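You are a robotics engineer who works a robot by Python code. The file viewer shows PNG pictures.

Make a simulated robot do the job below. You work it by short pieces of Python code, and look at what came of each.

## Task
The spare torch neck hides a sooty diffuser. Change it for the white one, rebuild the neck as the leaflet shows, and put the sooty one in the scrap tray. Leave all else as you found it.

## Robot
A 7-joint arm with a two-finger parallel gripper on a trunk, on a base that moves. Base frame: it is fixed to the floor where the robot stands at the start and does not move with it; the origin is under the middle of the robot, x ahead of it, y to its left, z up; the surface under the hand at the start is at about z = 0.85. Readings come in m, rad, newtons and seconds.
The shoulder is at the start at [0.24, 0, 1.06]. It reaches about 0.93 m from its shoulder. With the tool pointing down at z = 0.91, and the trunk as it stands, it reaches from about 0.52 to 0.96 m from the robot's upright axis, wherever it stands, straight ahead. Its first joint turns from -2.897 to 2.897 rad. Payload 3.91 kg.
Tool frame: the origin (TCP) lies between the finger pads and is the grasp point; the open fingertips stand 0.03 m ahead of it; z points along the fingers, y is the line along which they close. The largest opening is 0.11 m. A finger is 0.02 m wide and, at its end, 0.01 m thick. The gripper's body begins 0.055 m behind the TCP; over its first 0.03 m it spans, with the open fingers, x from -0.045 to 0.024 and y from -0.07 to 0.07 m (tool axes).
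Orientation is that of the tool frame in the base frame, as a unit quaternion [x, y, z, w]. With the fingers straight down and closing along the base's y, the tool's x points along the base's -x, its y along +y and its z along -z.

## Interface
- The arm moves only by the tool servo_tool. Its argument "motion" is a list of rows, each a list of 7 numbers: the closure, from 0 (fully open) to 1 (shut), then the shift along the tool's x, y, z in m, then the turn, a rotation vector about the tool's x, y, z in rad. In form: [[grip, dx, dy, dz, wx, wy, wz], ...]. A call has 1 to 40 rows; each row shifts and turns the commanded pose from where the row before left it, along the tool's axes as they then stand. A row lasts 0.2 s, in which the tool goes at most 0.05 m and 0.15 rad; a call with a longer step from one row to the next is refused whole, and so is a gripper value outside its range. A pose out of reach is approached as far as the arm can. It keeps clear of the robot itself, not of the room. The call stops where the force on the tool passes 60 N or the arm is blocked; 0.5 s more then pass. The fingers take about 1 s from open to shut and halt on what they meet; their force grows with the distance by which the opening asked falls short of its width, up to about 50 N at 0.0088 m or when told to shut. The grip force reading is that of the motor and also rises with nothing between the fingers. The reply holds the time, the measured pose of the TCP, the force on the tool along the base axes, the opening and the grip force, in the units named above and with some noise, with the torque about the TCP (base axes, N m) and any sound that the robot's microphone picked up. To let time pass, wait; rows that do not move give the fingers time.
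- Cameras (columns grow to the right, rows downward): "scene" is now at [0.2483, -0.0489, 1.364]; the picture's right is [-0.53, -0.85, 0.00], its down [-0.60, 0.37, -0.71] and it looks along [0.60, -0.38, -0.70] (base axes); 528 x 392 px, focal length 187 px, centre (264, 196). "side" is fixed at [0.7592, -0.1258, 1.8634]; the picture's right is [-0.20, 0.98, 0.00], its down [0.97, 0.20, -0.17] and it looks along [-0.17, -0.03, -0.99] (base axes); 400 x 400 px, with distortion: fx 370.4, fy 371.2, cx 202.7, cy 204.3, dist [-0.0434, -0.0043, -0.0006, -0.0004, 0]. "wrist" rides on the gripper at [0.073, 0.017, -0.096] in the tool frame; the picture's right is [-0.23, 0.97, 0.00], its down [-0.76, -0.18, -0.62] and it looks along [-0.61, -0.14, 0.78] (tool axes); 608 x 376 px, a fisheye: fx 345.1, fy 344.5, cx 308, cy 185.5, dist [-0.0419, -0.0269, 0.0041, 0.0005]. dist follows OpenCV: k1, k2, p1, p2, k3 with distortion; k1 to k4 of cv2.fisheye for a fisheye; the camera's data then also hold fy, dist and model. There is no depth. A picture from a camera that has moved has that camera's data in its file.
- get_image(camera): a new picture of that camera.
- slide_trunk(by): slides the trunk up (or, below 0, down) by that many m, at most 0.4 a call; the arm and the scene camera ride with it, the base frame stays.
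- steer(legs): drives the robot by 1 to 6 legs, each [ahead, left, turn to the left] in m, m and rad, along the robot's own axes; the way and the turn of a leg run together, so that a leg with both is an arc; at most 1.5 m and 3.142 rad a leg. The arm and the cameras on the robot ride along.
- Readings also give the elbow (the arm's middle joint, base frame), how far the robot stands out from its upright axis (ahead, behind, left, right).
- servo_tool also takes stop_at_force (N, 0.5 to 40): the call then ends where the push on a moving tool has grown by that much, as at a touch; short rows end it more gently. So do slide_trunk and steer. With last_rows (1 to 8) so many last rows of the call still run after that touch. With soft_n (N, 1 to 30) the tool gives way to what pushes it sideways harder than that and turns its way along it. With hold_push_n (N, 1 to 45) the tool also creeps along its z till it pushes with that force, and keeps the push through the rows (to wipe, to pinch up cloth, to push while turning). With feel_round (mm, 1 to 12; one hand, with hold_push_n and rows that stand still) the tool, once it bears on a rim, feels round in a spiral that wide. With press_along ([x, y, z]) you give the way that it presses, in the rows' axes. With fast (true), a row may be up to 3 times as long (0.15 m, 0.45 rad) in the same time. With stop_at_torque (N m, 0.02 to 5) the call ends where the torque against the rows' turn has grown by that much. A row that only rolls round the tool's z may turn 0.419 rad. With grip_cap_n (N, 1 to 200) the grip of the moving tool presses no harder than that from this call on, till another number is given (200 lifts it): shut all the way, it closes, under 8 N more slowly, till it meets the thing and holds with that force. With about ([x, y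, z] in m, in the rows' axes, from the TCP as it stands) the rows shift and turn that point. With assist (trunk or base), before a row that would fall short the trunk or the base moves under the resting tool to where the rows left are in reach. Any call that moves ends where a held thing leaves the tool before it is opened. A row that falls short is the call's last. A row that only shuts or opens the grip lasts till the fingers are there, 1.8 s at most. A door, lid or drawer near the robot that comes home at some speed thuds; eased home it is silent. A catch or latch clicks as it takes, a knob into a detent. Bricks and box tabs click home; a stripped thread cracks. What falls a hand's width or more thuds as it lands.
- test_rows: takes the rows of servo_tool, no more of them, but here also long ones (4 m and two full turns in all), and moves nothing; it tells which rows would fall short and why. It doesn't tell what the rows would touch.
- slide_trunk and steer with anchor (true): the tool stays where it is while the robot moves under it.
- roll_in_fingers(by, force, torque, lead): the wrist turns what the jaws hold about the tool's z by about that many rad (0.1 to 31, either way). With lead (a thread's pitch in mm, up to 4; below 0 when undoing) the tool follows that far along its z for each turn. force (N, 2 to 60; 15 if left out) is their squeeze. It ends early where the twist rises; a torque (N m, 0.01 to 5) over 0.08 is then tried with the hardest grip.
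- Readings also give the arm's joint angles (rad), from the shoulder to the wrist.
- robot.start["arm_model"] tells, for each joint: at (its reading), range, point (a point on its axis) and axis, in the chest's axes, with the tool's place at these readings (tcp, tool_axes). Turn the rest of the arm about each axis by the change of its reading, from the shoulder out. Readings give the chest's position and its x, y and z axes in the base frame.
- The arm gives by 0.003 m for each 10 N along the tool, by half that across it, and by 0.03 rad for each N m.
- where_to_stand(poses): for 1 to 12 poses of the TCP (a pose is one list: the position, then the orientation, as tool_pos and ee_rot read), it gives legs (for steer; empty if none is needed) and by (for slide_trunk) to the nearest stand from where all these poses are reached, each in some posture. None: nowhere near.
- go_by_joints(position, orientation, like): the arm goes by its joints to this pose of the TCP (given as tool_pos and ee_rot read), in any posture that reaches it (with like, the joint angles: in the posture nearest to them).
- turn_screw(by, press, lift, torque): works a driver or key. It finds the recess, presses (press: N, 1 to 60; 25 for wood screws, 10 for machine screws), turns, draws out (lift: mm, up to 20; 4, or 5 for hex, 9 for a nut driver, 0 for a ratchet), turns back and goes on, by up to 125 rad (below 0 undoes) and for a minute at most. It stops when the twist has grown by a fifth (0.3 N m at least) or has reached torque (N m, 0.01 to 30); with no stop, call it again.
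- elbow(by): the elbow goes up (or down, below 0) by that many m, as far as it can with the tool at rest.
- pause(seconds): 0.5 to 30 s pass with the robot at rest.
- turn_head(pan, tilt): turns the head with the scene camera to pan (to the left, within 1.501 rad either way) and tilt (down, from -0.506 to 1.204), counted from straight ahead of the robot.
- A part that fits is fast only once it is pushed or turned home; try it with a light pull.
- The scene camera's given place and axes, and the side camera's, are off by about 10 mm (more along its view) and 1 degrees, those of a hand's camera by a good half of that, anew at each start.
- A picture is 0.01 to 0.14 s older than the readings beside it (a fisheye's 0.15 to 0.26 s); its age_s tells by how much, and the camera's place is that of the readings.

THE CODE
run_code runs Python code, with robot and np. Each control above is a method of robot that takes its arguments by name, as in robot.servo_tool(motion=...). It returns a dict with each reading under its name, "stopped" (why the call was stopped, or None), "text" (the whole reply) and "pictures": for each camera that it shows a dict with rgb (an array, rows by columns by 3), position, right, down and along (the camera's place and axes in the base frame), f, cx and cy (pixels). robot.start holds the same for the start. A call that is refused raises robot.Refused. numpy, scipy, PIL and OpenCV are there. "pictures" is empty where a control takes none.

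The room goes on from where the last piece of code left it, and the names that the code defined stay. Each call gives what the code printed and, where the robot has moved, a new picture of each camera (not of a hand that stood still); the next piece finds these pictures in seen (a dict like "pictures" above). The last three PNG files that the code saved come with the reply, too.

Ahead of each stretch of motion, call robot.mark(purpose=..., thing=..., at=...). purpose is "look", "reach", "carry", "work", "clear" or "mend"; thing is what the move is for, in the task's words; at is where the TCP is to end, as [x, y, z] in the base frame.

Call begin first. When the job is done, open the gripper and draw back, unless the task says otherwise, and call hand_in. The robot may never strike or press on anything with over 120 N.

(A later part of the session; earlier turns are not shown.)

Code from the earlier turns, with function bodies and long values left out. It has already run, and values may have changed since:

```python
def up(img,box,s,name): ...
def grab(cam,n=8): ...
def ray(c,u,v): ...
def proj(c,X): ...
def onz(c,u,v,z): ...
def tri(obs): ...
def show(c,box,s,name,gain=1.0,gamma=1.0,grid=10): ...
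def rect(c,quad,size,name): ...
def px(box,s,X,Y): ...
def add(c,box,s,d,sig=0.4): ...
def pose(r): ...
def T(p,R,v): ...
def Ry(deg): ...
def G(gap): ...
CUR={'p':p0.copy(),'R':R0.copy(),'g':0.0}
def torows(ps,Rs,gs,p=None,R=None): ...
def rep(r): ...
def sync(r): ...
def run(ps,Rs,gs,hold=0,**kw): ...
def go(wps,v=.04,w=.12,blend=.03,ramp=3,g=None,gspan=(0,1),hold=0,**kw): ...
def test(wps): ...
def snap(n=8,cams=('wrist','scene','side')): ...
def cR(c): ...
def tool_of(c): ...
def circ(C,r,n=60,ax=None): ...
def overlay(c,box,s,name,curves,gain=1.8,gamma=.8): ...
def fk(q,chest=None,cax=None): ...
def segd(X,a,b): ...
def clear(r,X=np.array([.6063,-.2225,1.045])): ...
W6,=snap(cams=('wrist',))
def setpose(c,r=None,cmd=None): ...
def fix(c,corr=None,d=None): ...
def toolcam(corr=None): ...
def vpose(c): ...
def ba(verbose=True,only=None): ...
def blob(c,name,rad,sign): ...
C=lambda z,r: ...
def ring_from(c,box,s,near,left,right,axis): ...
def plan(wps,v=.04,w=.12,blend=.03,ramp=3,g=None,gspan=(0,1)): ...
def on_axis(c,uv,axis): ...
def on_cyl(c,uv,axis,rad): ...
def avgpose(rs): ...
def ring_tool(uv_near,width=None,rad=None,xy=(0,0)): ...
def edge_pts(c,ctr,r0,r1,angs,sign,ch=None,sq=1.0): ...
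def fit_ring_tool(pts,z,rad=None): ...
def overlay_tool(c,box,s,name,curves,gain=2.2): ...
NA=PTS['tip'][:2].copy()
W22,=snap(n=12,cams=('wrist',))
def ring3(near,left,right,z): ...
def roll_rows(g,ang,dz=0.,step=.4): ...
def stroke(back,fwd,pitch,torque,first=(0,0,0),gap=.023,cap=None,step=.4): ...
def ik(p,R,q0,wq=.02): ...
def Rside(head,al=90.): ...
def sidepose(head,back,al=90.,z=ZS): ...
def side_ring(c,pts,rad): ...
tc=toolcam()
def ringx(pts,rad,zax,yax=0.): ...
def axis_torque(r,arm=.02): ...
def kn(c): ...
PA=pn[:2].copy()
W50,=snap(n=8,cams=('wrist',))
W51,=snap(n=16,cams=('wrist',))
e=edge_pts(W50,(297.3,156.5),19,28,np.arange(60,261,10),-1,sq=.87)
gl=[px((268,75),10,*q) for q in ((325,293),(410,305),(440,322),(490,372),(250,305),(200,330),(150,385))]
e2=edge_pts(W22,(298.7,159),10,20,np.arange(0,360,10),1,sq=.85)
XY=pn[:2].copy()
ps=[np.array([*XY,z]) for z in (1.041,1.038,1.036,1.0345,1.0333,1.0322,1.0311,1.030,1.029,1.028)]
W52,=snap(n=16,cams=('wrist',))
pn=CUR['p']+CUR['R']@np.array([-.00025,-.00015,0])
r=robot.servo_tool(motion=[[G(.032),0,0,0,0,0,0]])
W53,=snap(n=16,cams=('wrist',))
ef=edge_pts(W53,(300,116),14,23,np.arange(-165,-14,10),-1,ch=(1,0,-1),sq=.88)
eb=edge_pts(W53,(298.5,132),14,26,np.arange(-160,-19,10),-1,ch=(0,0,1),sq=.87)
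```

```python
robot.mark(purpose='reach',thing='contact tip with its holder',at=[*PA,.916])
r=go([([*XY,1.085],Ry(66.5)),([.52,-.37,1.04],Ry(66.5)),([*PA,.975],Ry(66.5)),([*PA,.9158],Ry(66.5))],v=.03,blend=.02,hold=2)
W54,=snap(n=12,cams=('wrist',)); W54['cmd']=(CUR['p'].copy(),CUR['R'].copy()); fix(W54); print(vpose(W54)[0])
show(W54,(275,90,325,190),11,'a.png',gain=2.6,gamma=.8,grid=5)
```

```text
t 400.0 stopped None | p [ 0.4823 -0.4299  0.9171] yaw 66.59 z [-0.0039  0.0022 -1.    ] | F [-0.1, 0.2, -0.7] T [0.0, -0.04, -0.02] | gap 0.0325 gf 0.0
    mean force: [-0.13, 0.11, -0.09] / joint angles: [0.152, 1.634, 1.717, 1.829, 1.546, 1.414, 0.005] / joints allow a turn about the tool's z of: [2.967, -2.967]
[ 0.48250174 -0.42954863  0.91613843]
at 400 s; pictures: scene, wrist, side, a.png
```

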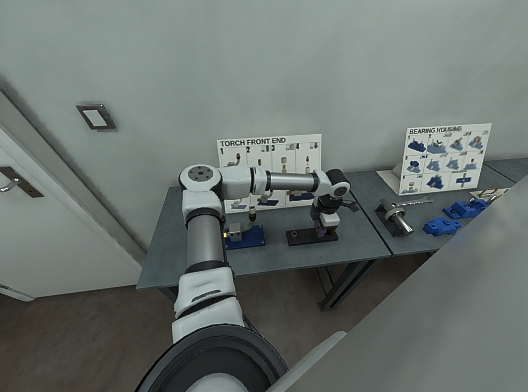

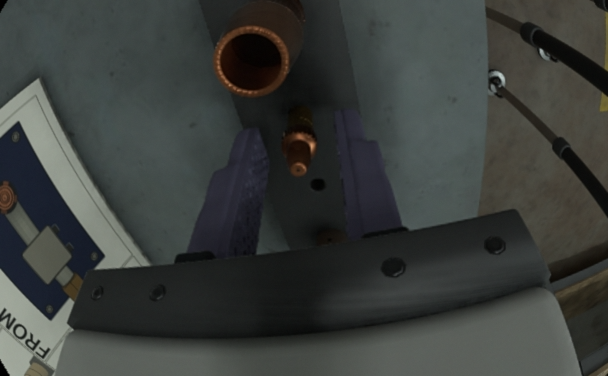

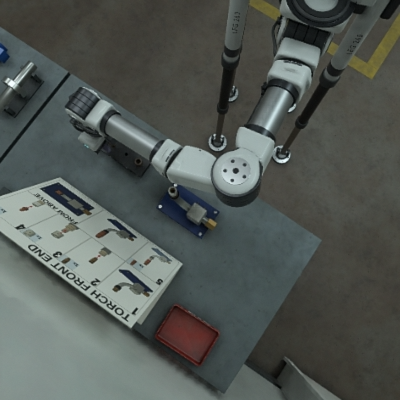

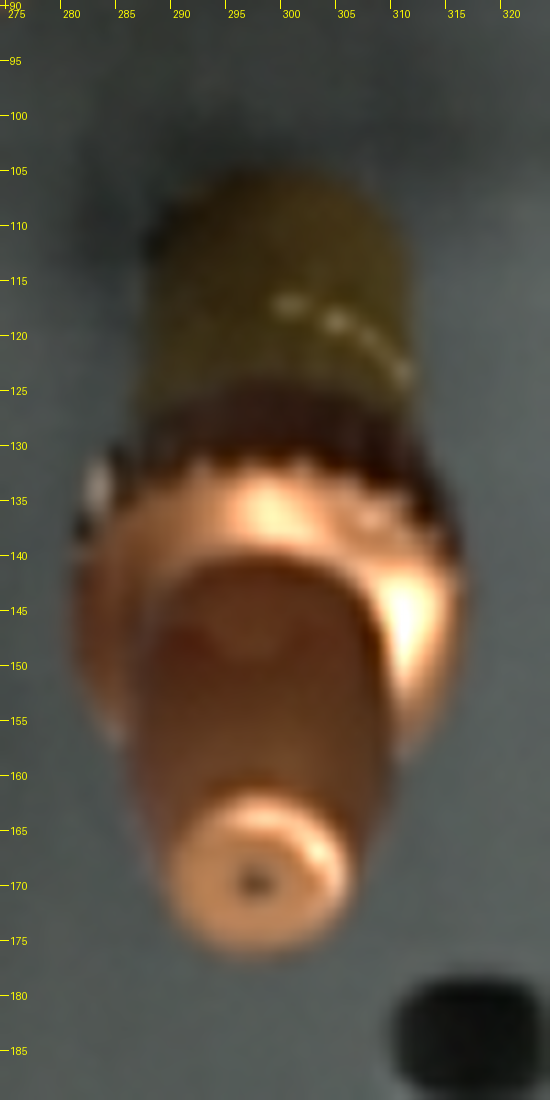

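```python
r=robot.servo_tool(motion=[[1,0,0,0,0,0,0]]*2,grip_cap_n=30); CUR['g']=1.; rep(r)
W55,=snap(n=12,cams=('wrist',))
YAW=222.
if .012<r['finger_gap']<.0148:
    robot.mark(purpose='carry',thing='contact tip with its holder',at=[*NA,1.056])
    NC=NA+np.array([.0002,-.0005])
    r=go([([*PA,.975],Ry(66.5)),([.53,-.35,1.075],Ry(135)),([*NC,1.12],Ry(YAW)),([*NC,1.085],Ry(YAW))],v=.035,w=.145,blend=.02,hold=2)
W56,=snap(n=16,cams=('wrist',)); W56['cmd']=(CUR['p'].copy(),CUR['R'].copy()); fix(W56); print(vpose(W56)[0])
show(W55,(275,90,325,190),11,'a.png',gain=2.6,gamma=.8,grid=5)
show(W56,(270,55,330,190),9,'b.png',gain=1.7,gamma=.8,grid=5)
```

```text
t 401.6 stopped None | p [ 0.4824 -0.4298  0.9172] yaw 66.59 z [-0.0011  0.0017 -1.    ] | F [0.0, -0.2, 0.4] T [0.02, -0.02, 0.01] | gap 0.0134 gf 29.6
    mean force: [-0.09, 0.0, -0.14] / joint angles: [0.152, 1.634, 1.717, 1.831, 1.546, 1.414, 0.005] / joints allow a turn about the tool's z of: [2.967, -2.967]
t 406.9 stopped None | p [ 0.6064 -0.2213  1.0855] yaw -138.06 z [-0.0019 -0.0007 -1.    ] | F [1.2, -0.1, -0.7] T [0.02, 0.01, -0.01] | gap 0.0134 gf 29.1
    mean force: [0.41, 0.17, -0.94] / joint angles: [-0.508, 1.859, 1.405, 2.007, 1.239, 1.592, -2.26] / joints allow a turn about the tool's z of: [5.236, -0.873]
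[ 0.60550589 -0.22173899  1.08479296]
at 407 s; pictures: scene, wrist, side, a.png, b.png
```

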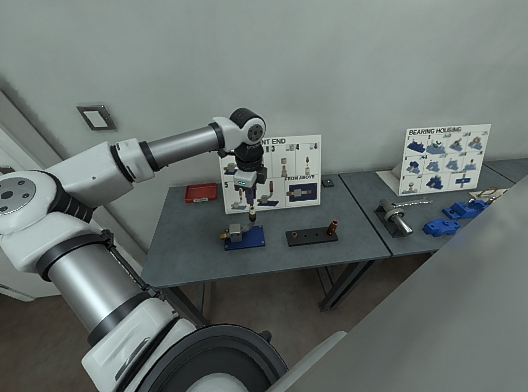

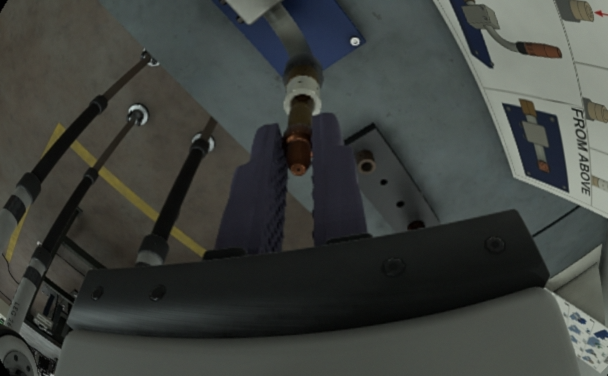

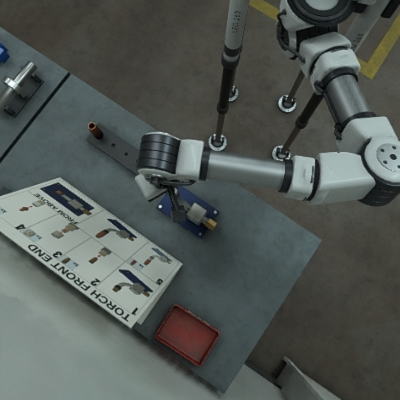

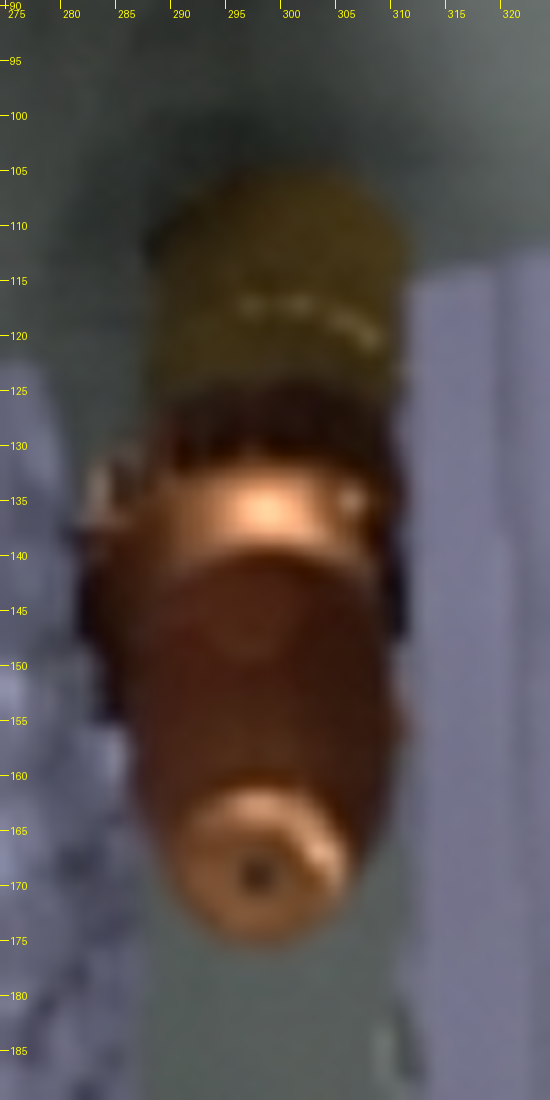

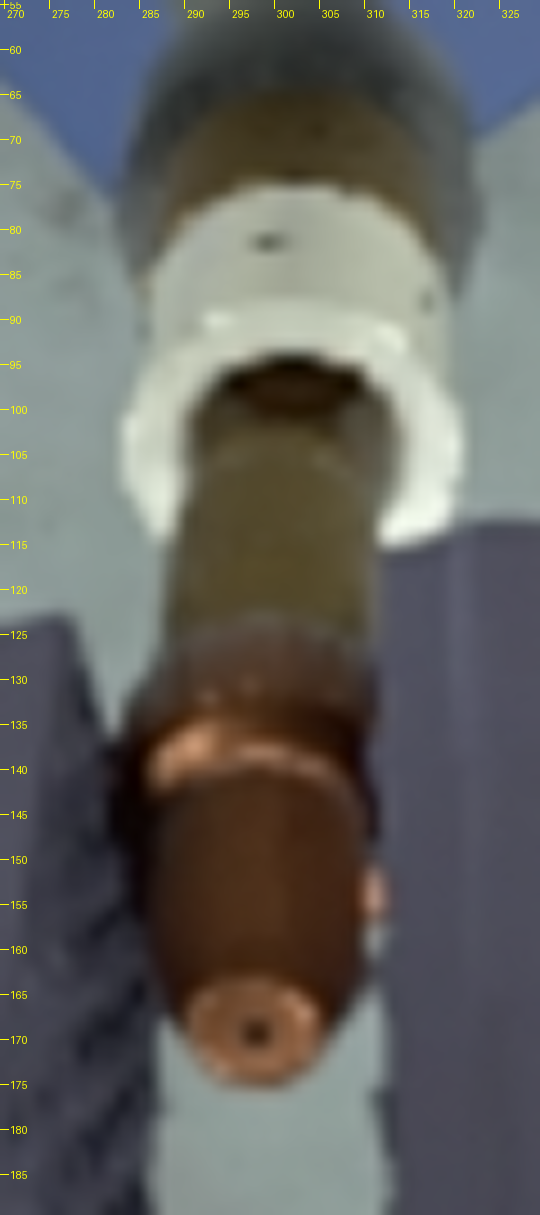

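```python
e2=edge_pts(W56,(302,104.5),8,16,np.arange(-190,21,10),1,ch=(0,.5,.5),sq=.9)
ef=edge_pts(W56,(302.3,79),11,20,np.arange(-165,-14,10),-1,ch=(1,0,-1),sq=.9)
for dz in (-.0005,0,.0005):
    print(dz,'bore',fit_ring_tool(e2,.0668+dz),'brass foot',fit_ring_tool(ef,.1047+dz,.0099))
print('outer',ring3(87.3,283,321.2,.0668))
print('holder shoulder',ring3(104.7,288.2,312.0,.0528),'tip top',onz(tc,298.1,169.1,.0062))
```

```text
-0.0005 bore (array([-0.89,  0.36,  6.65]), np.float64(0.1)) brass foot (array([0.09, 0.14, 5.  ]), np.float64(0.72))
0 bore (array([-1.12,  0.3 ,  6.67]), np.float64(0.1)) brass foot (array([-0.07,  0.1 ,  5.  ]), np.float64(0.72))
0.0005 bore (array([-1.34,  0.24,  6.69]), np.float64(0.1)) brass foot (array([-0.22,  0.06,  5.  ]), np.float64(0.73))
outer [-1.03  0.32 10.24]
holder shoulder [-0.29 -0.31  5.94] tip top [-0.00007642 -0.0001012   0.0062    ]
at 407 s; pictures: none, as the robot has not moved
```

```python
pn=CUR['p']+CUR['R']@np.array([-.0006,.00062,0]); XY=pn[:2].copy()
ps=[np.array([*XY,z]) for z in (1.082,1.078,1.075,1.073,1.0715,1.070,1.068,1.0655,1.063,1.0605,1.0585,1.057,1.0555,1.054,1.0525,1.051)]
r=run(ps,[Ry(YAW)]*len(ps),[1]*len(ps),stop_at_force=2.5)
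W57,=snap(n=16,cams=('wrist',)); print(tool_of(W57)[0])
show(W57,(270,60,330,190),9,'b.png',gain=1.7,gamma=.8,grid=5)
```

```text
t 410.2 stopped stopped in row 14: the force on the tool changed by as much as was asked; the commanded pose now lies on the row's line, as far along as the tool got | p [ 0.6053 -0.2225  1.0574] yaw -138.06 z [-0.0019 -0.0007 -1.    ] | F [-0.3, 0.9, -0.1] T [0.03, -0.04, -0.02] | gap 0.0134 gf 30.1
    joint angles: [-0.504, 1.829, 1.461, 2.032, 1.29, 1.55, -2.271] / joints allow a turn about the tool's z of: [5.236, -0.873] / stopped in row 14: the force on the tool changed by as much as was asked; the commanded pose now lies on the row's line, as far along as the tool got
[ 0.60482164 -0.22223408  1.05705173]
at 410 s; pictures: scene, wrist, side, b.png
```

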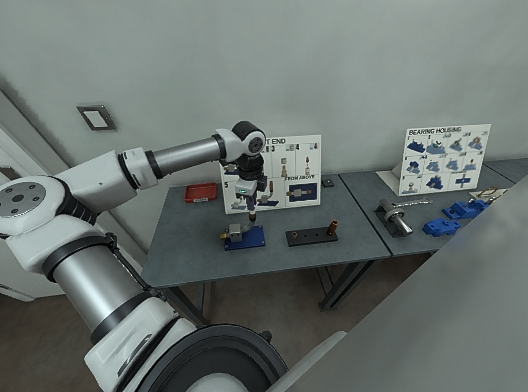

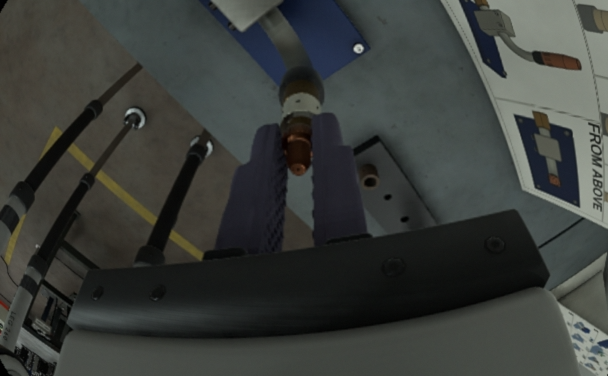

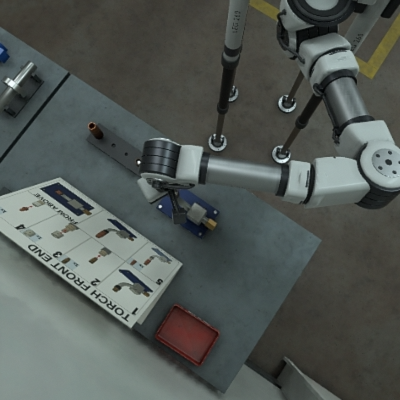

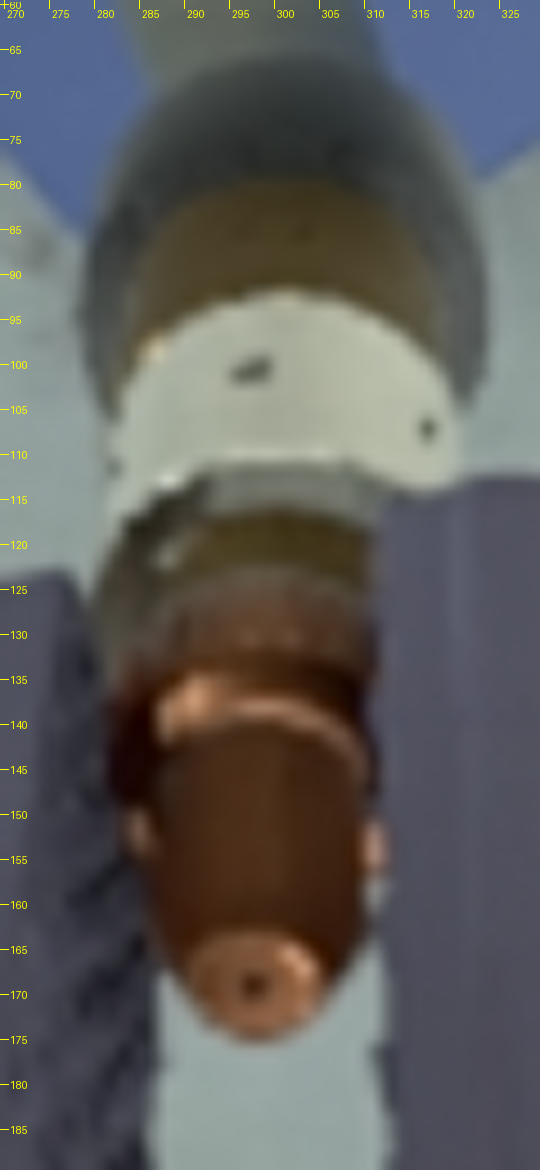

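```python
robot.mark(purpose='work',thing='contact tip with its holder',at=[*NA,1.051])
r=robot.servo_tool(motion=[[1,0,0,0,0,0,.1]]+[[1,0,0,0,0,0,.235]]*20+[[1,0,0,0,0,0,.1]],hold_push_n=4,stop_at_torque=.15,about=[-.0003,-.0001,.03]); rep(r)
if not r['stopped']:
    r=robot.servo_tool(motion=[[1,0,0,-.001,0,0,0]]*2+[[1,0,0,0,0,0,0]]*3); rep(r)
W58,=snap(n=12,cams=('wrist',)); print(tool_of(W58)[0])
show(W58,(270,60,330,190),9,'b.png',gain=1.7,gamma=.8,grid=5)
```

```text
t 415.1 stopped None | p [ 0.6058 -0.2222  1.0547] yaw -58.57 z [ 0.001   0.0017 -1.    ] | F [2.8, 0.3, 2.2] T [-0.01, -0.07, 0.0] | gap 0.0134 gf 30.2
    joint angles: [-0.449, 1.562, 1.3, 2.03, 1.457, 1.819, 2.567] / joints allow a turn about the tool's z of: [0.349, -5.76]
t 416.1 stopped None | p [ 0.6057 -0.2221  1.0547] yaw -58.67 z [ 0.0045 -0.0002 -1.    ] | F [3.7, -0.8, -1.4] T [0.02, -0.08, 0.02] | gap 0.0134 gf 29.3
    mean force: [2.78, -0.41, -0.7] / joint angles: [-0.466, 1.628, 1.332, 2.032, 1.414, 1.759, 2.578] / joints allow a turn about the tool's z of: [0.349, -5.76]
[ 0.60587808 -0.22375826  1.05520754]
at 416 s; pictures: scene, wrist, side, b.png
```

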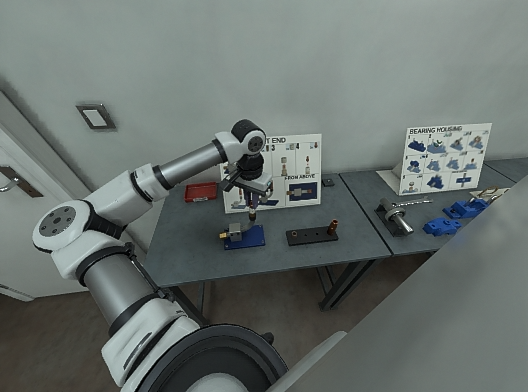

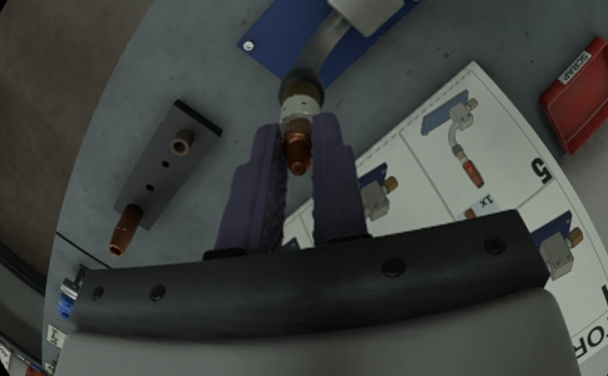

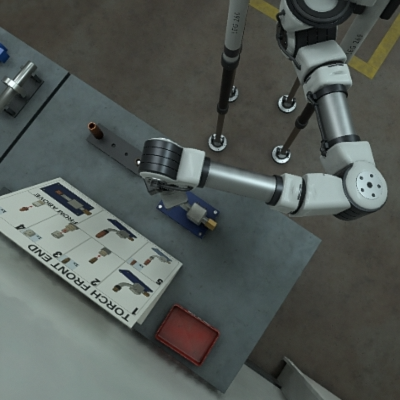

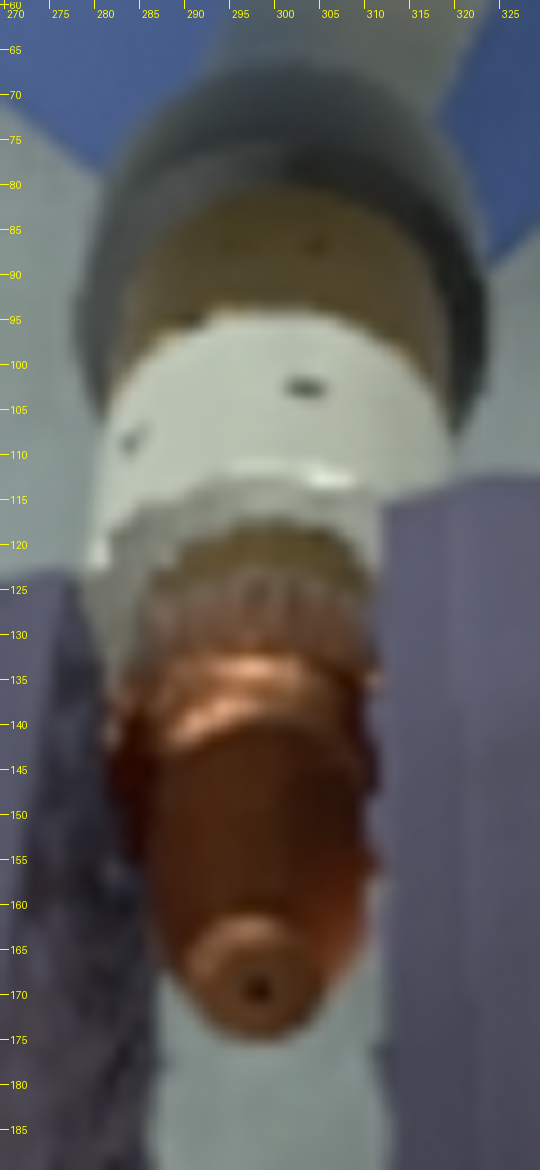

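```python
sh=pose(r)[1].T@np.array([.0004,-.0001,0])
for k in range(4):
    r=stroke(4.85 if k==0 else 4.7,4.7,.0015,.15,first=tuple(float(v) for v in sh) if k==0 else (0,0,0),cap=25)
    if r['stopped']: break
W59,=snap(n=12,cams=('wrist',)); print(tool_of(W59)[0])
show(W59,(270,60,330,190),9,'b.png',gain=1.7,gamma=.8,grid=5)
```

```text
t 421.2 stopped None | p [ 0.6047 -0.2218  1.0556] yaw -140.74 z [-0.0026  0.0012 -1.    ] | F [-0.5, 1.1, -0.6] T [-0.04, 0.0, -0.03] | gap 0.0138 gf 24.3
    joint angles: [-0.508, 1.888, 1.487, 2.028, 1.246, 1.504, -2.206] / joints allow a turn about the tool's z of: [5.236, -0.873]
t 424.2 stopped None | p [ 0.6063 -0.224   1.0542] yaw -50.16 z [ 0.0027  0.001  -1.    ] | F [3.8, 1.1, 0.3] T [-0.03, -0.01, -0.02] | gap 0.0138 gf 24.3
    joint angles: [-0.476, 1.682, 1.363, 2.03, 1.381, 1.707, 2.44] / joints allow a turn about the tool's z of: [0.524, -5.585]
t 429.4 stopped None | p [ 0.6059 -0.2237  1.056 ] yaw -140.63 z [-0.0026  0.0012 -1.    ] | F [-0.5, 0.1, -0.3] T [0.02, -0.03, 0.01] | gap 0.0138 gf 24.6
    joint angles: [-0.506, 1.901, 1.496, 2.026, 1.239, 1.494, -2.206] / joints allow a turn about the tool's z of: [5.236, -0.873]
t 432.5 stopped None | p [ 0.6067 -0.2226  1.0538] yaw -50.05 z [-0.0001  0.0045 -1.    ] | F [4.1, 0.3, 0.1] T [-0.05, -0.13, 0.02] | gap 0.0138 gf 24.2
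    joint angles: [-0.473, 1.691, 1.363, 2.023, 1.372, 1.709, 2.44] / joints allow a turn about the tool's z of: [0.524, -5.585]
t 437.0 stopped None | p [ 0.6047 -0.2233  1.0538] yaw -140.59 z [-0.0038 -0.0013 -1.    ] | F [0.2, 0.0, -0.6] T [-0.02, -0.01, -0.05] | gap 0.0138 gf 24.3
    joint angles: [-0.504, 1.876, 1.48, 2.026, 1.253, 1.517, -2.213] / joints allow a turn about the tool's z of: [5.236, -0.873]
t 440.1 stopped None | p [ 0.6058 -0.2233  1.0531] yaw -50.31 z [ 0.0035  0.0028 -1.    ] | F [3.6, 0.6, 0.5] T [0.0, -0.1, 0.02] | gap 0.0138 gf 24.4
    joint angles: [-0.475, 1.679, 1.363, 2.028, 1.386, 1.709, 2.442] / joints allow a turn about the tool's z of: [0.524, -5.585]
t 444.8 stopped None | p [ 0.6057 -0.2234  1.0534] yaw -140.48 z [-0.0044  0.0005 -1.    ] | F [-0.1, -0.2, -0.6] T [0.0, -0.01, -0.01] | gap 0.0138 gf 24.1
    joint angles: [-0.51, 1.916, 1.51, 2.028, 1.229, 1.471, -2.201] / joints allow a turn about the tool's z of: [5.236, -0.873]
t 447.9 stopped None | p [ 0.6067 -0.2229  1.0514] yaw -50.16 z [ 0.0027  0.001  -1.    ] | F [4.2, 1.2, 0.6] T [-0.03, -0.09, -0.03] | gap 0.0138 gf 24.3
    joint angles: [-0.468, 1.644, 1.346, 2.03, 1.407, 1.74, 2.436] / joints allow a turn about the tool's z of: [0.524, -5.585]
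[ 0.60757195 -0.22310856  1.05103748]
at 448 s; pictures: scene, wrist, side, b.png
```

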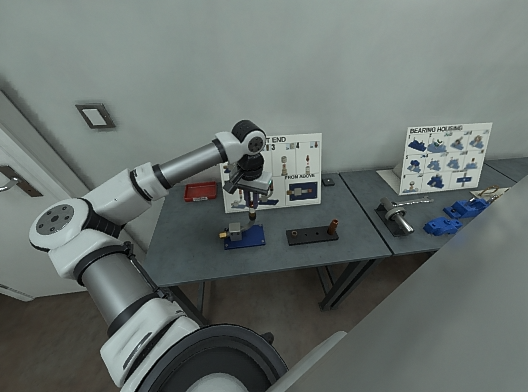

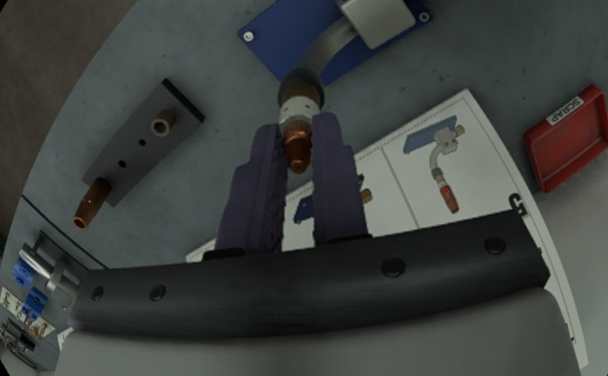

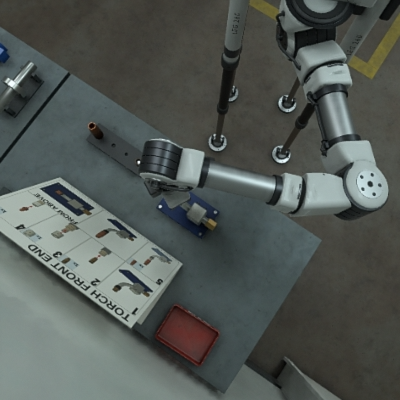

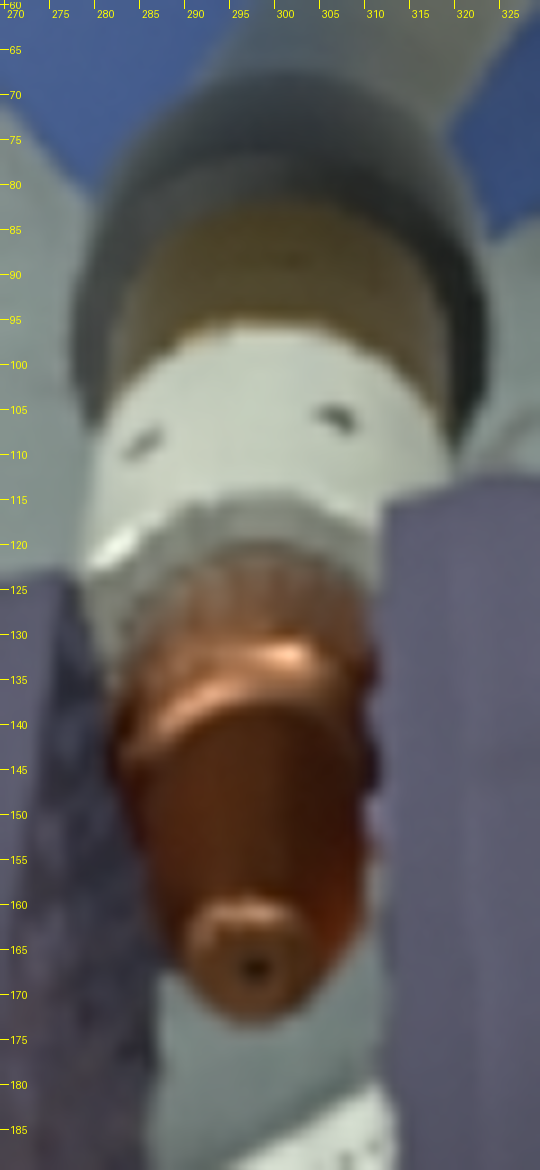

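```python
rows=[[G(.023),0,0,0,0,0,0]]+roll_rows(G(.023),-3.6)+[[1,0,0,0,0,0,0]]
r=robot.servo_tool(motion=rows,grip_cap_n=35); rep(r)
r=robot.servo_tool(motion=[[1,0,0,.12/2/np.pi*.0015,0,0,.12]]*14,stop_at_torque=.6); rep(r)
for k in range(3):
    if r['stopped'] or (r['wrist_torque'][2]>.12 and k>0): break
    r=robot.servo_tool(motion=[[1,0,0,0,0,0,.12]]*5,stop_at_torque=.6); rep(r)
W60,=snap(n=12,cams=('wrist',)); print(tool_of(W60)[0])
show(W60,(270,60,330,190),9,'b.png',gain=1.7,gamma=.8,grid=5)
```

```text
t 452.0 stopped None | p [ 0.6053 -0.2232  1.0516] yaw 156.57 z [-0.007   0.0055 -1.    ] | F [0.9, 0.8, 0.4] T [0.03, -0.03, 0.01] | gap 0.0137 gf 30.8
    joint angles: [-0.506, 1.909, 1.513, 2.026, 1.237, 1.478, -1.103] / joints allow a turn about the tool's z of: [4.189, -1.92]
t 455.2 stopped None | p [ 0.6056 -0.222   1.0508] yaw 60.26 z [ 0.0007  0.0027 -1.    ] | F [-1.1, 0.2, -0.2] T [-0.02, -0.03, 0.21] | gap 0.0134 gf 30.3
    joint angles: [-0.49, 1.751, 1.417, 2.032, 1.34, 1.627, 0.531] / joints allow a turn about the tool's z of: [2.443, -3.665]
t 457.1 stopped None | p [ 0.6057 -0.2215  1.0509] yaw 25.54 z [ 0.  0. -1.] | F [0.8, 2.3, -2.7] T [0.05, -0.03, 0.04] | gap 0.0135 gf 30.6
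    joint angles: [-0.482, 1.696, 1.382, 2.032, 1.374, 1.684, 1.121] / joints allow a turn about the tool's z of: [1.92, -4.189]
t 458.5 stopped None | p [ 0.6055 -0.2221  1.0522] yaw -8.72 z [-0.0015  0.0061 -1.    ] | F [-1.0, 1.7, -0.8] T [0.01, 0.03, 0.15] | gap 0.0134 gf 30.2
    joint angles: [-0.473, 1.662, 1.36, 2.032, 1.395, 1.724, 1.712] / joints allow a turn about the tool's z of: [1.222, -4.887]
[ 0.60629268 -0.22231637  1.05214883]
at 459 s; pictures: scene, wrist, side, b.png
```

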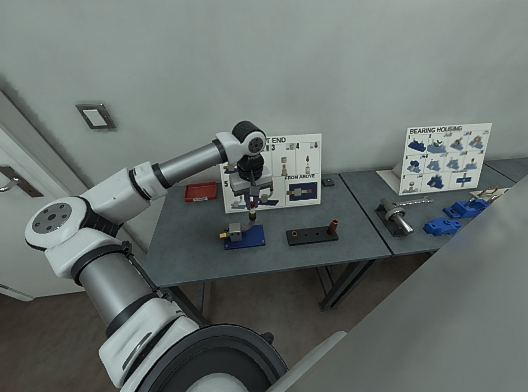

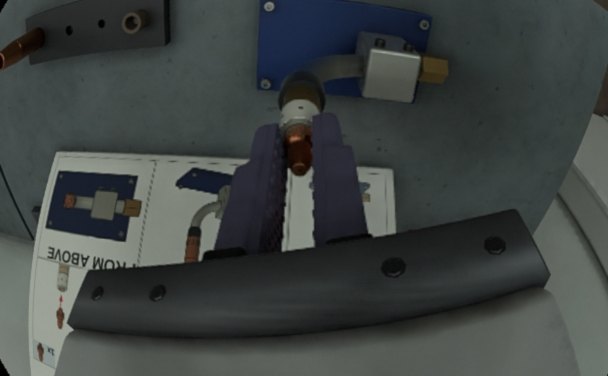

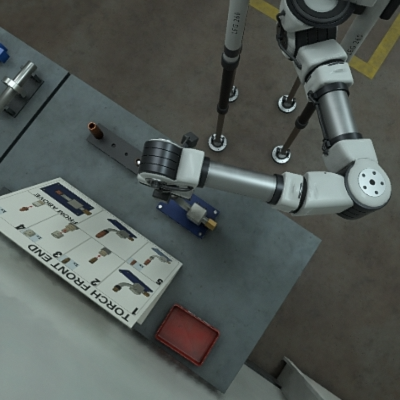

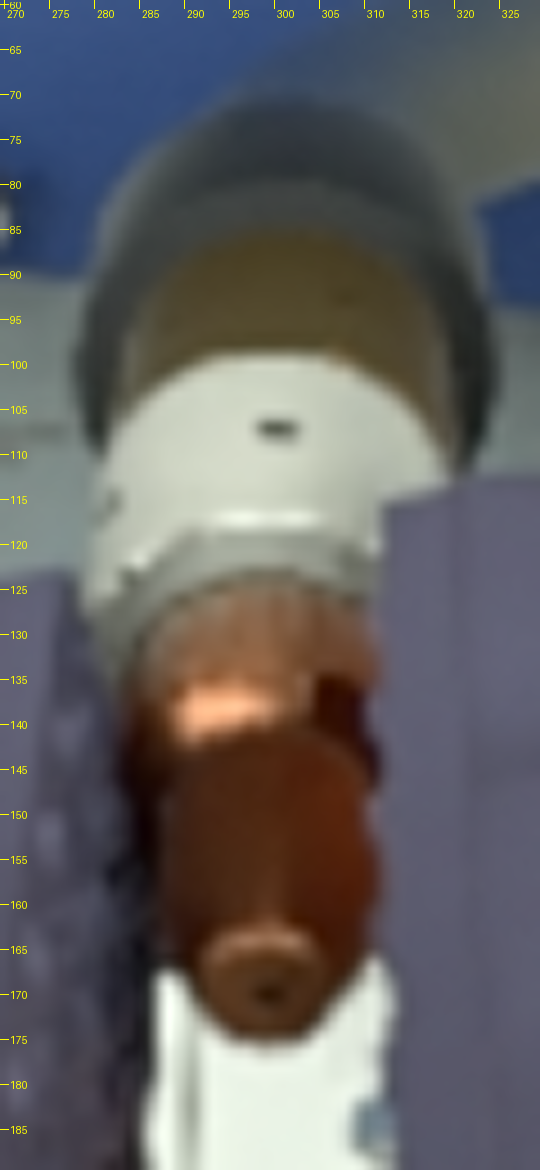

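```python
CUR['p']=np.array([.6058,-.2224,1.0512]); CUR['R']=Ry(-8.7)
robot.mark(purpose='clear',thing='contact tip with its holder',at=[*NA,1.10])
r=robot.servo_tool(motion=[[G(.04),0,0,0,0,0,0]]); CUR['g']=G(.04); rep(r)
W61,=snap(n=12,cams=('wrist',))
PKt=np.array([.4611,-.4771])
robot.mark(purpose='reach',thing='nozzle of the torch neck',at=[*PKt,.905])
r=go([([*NA,1.11],Ry(-10)),([*PKt,1.02],Ry(-23.5)),([*PKt,.975],Ry(-23.5))],v=.035,blend=.025,hold=2)
W62,S62=snap(n=12,cams=('wrist','scene')); W62['cmd']=(CUR['p'].copy(),CUR['R'].copy()); fix(W62); print(vpose(W62)[0]); clear(r)
z=vpose(W62)[0][2]-(.8638+.0703); ctr=proj(toolcam(),[0,0,z])[0]
e=edge_pts(W62,ctr,12,21,np.arange(0,360,10),1,sq=.88); print('nozzle mouth',z,fit_ring_tool(e,z))
show(W61,(270,60,330,190),9,'a.png',gain=1.7,gamma=.8,grid=5)
show(W62,(260,40,345,165),8,'b.png',gain=2,gamma=.8,grid=5)
show(S62,(236,190,268,226),22,'c.png',gain=1.2,gamma=.9,grid=5)
```

```text
t 459.9 stopped None | p [ 0.6055 -0.2216  1.0523] yaw -8.72 z [-0.006   0.0005 -1.    ] | F [0.2, 0.2, 0.2] T [-0.01, 0.01, 0.0] | gap 0.0406 gf 0.0
    mean force: [-0.42, 0.66, -0.77] / joint angles: [-0.475, 1.656, 1.358, 2.032, 1.393, 1.719, 1.714] / joints allow a turn about the tool's z of: [1.222, -4.887]
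t 463.2 stopped None | p [ 0.458  -0.4765  0.9747] yaw -23.90 z [ 0.0004  0.002  -1.    ] | F [0.5, 0.2, -0.3] T [-0.01, 0.0, 0.01] | gap 0.0406 gf 0.1
    mean force: [-0.42, 0.28, -0.24] / joint angles: [0.284, 1.676, 1.606, 1.709, 1.47, 1.524, 1.569] / joints allow a turn about the tool's z of: [1.396, -4.712]
[ 0.45940166 -0.47651344  0.97477978]
elbow [0.5717, -0.1357, 1.1973] pts [[0.343, -0.031, 1.17], [0.574, -0.135, 1.195], [0.559, -0.254, 1.193], [0.46, -0.478, 1.181], [0.46, -0.478, 1.111]]
dist to neck top [np.float64(0.349), np.float64(0.177), np.float64(0.154), np.float64(0.158), np.float64(0.301)]
nozzle mouth 0.04067978372632408 (array([-1.53, -0.13,  7.84]), np.float64(0.33))
at 463 s; pictures: scene, wrist, side, a.png, b.png, c.png
```

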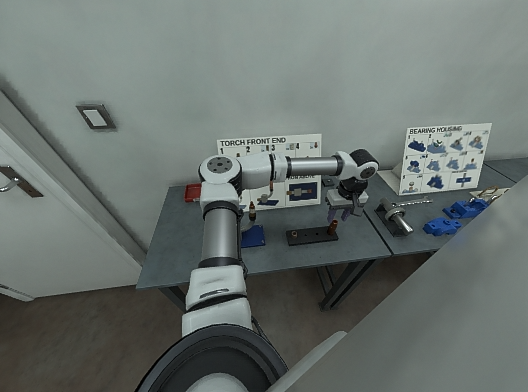

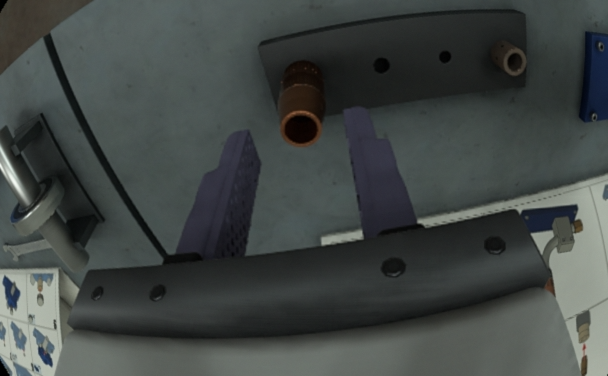

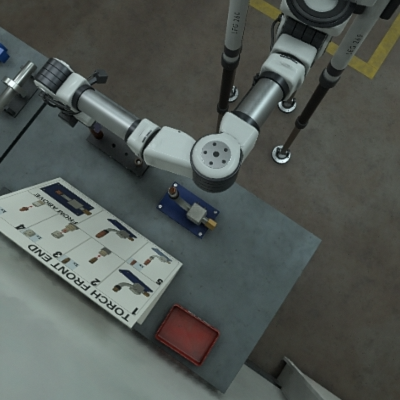

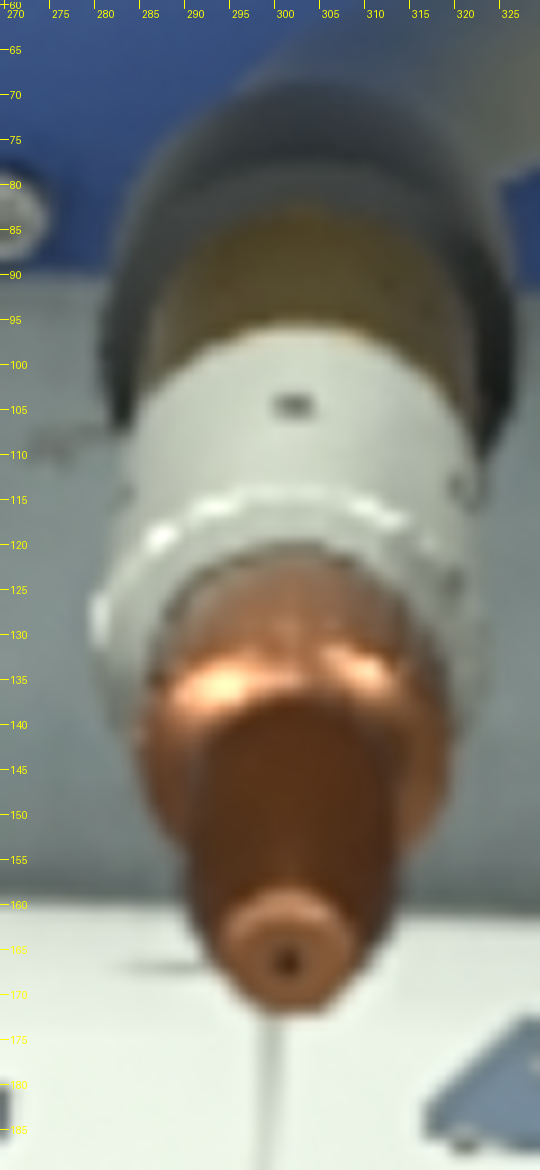

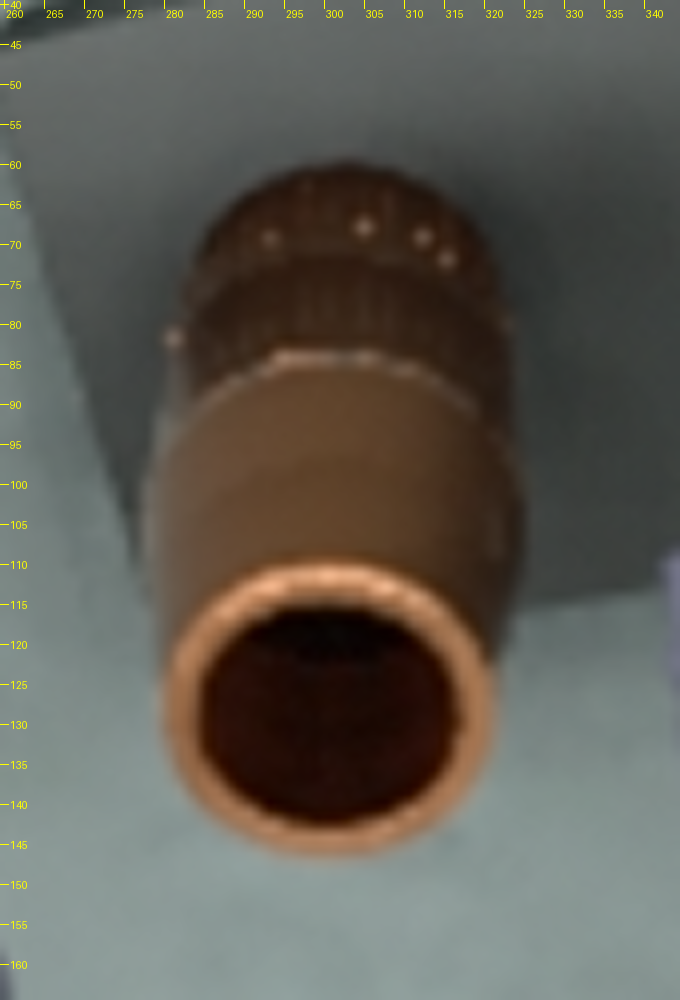

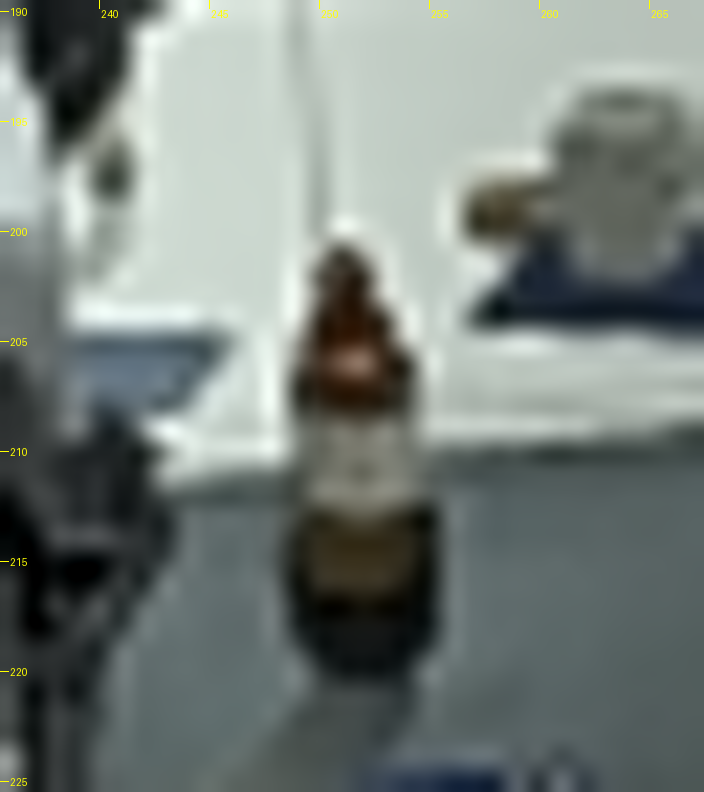

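```python
pn=CUR['p']+CUR['R']@np.array([-.0015,-.0001,0]); XY=pn[:2].copy()
r=go([([*XY,.962],Ry(-23.5)),([*XY,.9055],Ry(-23.5))],v=.022,g=G(.035),hold=1); clear(r)
W63,=snap(n=12,cams=('wrist',))
r=robot.servo_tool(motion=[[1,0,0,0,0,0,0]]*2,grip_cap_n=40); CUR['g']=1.; rep(r)
W64,=snap(n=12,cams=('wrist',))
show(W64,(250,90,345,260),6,'a.png',gain=2,gamma=.8,grid=5)
show(W6,(250,90,345,260),6,'b.png',gain=2,gamma=.8,grid=5)
```

```text
t 464.8 stopped None | p [ 0.4607 -0.4774  0.9052] yaw -23.90 z [ 0.0008  0.0039 -1.    ] | F [0.7, -0.6, 0.4] T [0.03, -0.03, 0.0] | gap 0.0346 gf 0.0
    joint angles: [0.297, 1.588, 1.709, 1.696, 1.567, 1.435, 1.567] / joints allow a turn about the tool's z of: [1.396, -4.538]
elbow [0.5714, -0.1387, 1.159] pts [[0.343, -0.032, 1.16], [0.574, -0.139, 1.16], [0.56, -0.258, 1.144], [0.461, -0.479, 1.11], [0.461, -0.479, 1.04]]
dist to neck top [np.float64(0.344), np.float64(0.145), np.float64(0.111), np.float64(0.115), np.float64(0.295)]
t 466.0 stopped None | p [ 0.4606 -0.4774  0.9052] yaw -23.90 z [ 0.0004  0.002  -1.    ] | F [0.9, 1.0, 0.5] T [-0.01, 0.0, 0.02] | gap 0.0254 gf 40.0
    mean force: [-0.08, -0.06, 0.04] / joint angles: [0.295, 1.588, 1.709, 1.698, 1.569, 1.435, 1.567] / joints allow a turn about the tool's z of: [1.396, -4.538]
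at 466 s; pictures: scene, wrist, side, a.png, b.png
```

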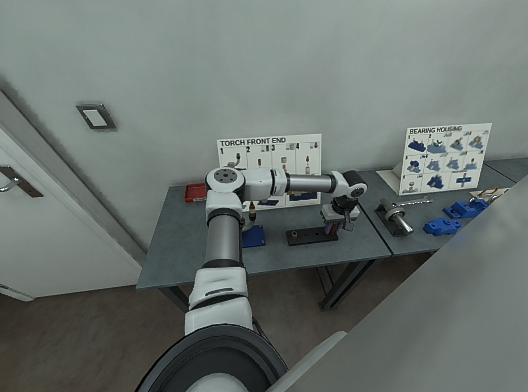

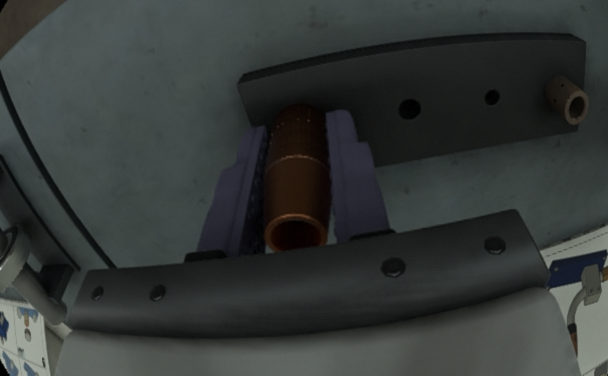

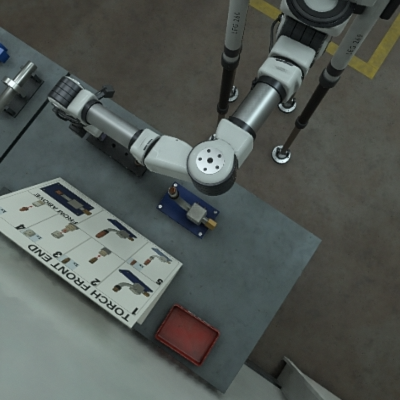

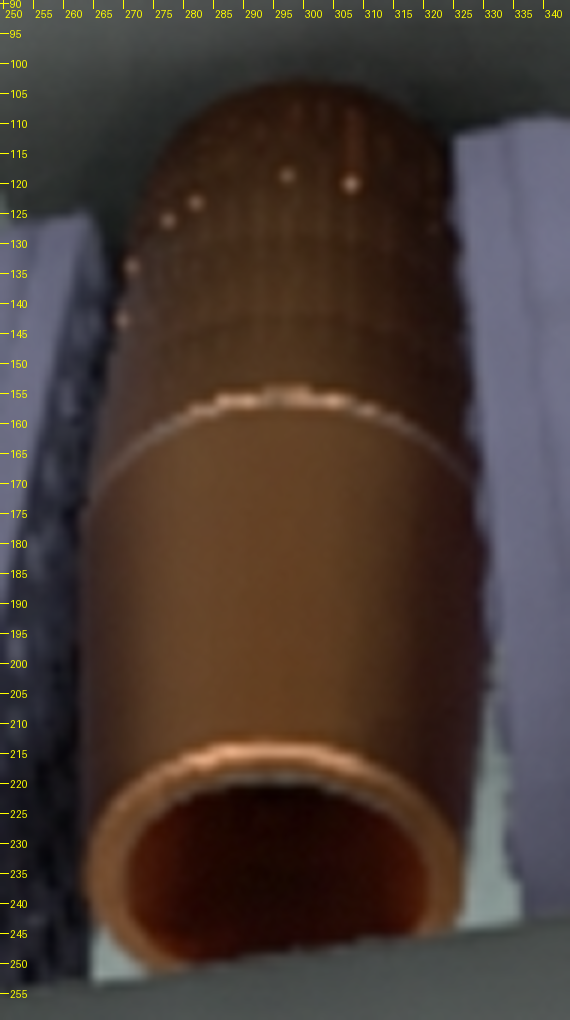

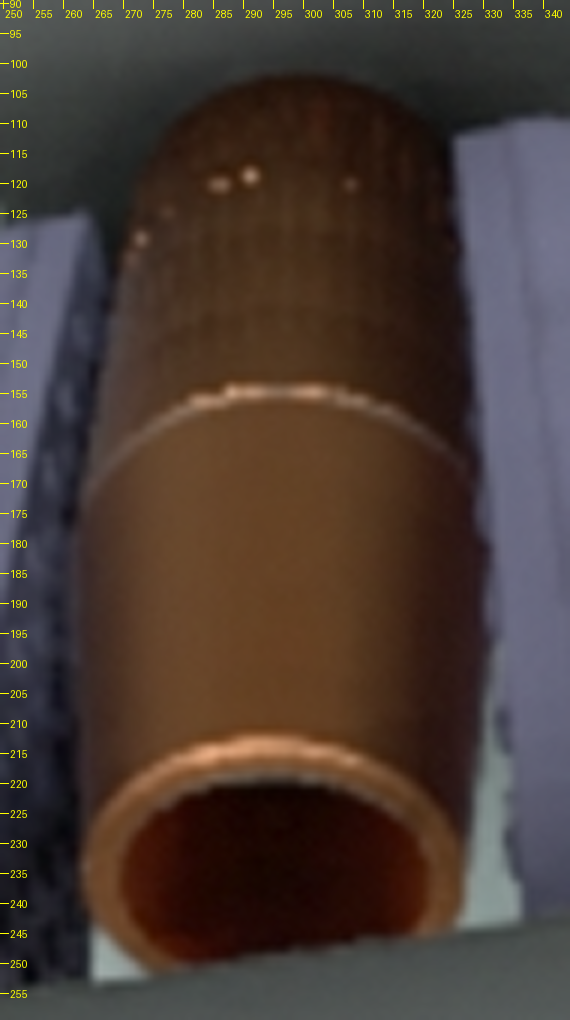

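```python
robot.mark(purpose='carry',thing='nozzle of the torch neck',at=[*NA,1.021])
NC=NA+np.array([.0005,-.0003])
r=go([([*XY,1.0],Ry(-23.5)),([*NC,1.135],Ry(-23.5)),([*NC,1.096],Ry(-23.5))],v=.035,blend=.022,hold=2)
W65,=snap(n=12,cams=('wrist',)); W65['cmd']=(CUR['p'].copy(),CUR['R'].copy()); fix(W65); print(vpose(W65)[0])
overlay(W65,(265,40,335,130),11,'a.png',[C(1.0185,.01),C(.9985,.01),C(.9805,.0099)],gain=1.8)
```

```text
t 469.7 stopped None | p [ 0.6055 -0.2222  1.0956] yaw -23.90 z [ 0.0004  0.002  -1.    ] | F [-0.1, 0.6, -2.1] T [-0.01, 0.01, 0.02] | gap 0.0254 gf 39.2
    mean force: [0.23, -0.03, -1.32] / joint angles: [-0.483, 1.798, 1.328, 1.988, 1.262, 1.696, 2.007] / joints allow a turn about the tool's z of: [1.047, -5.061]
[ 0.60543525 -0.22231399  1.09558708]
at 470 s; pictures: scene, wrist, side, a.png
```

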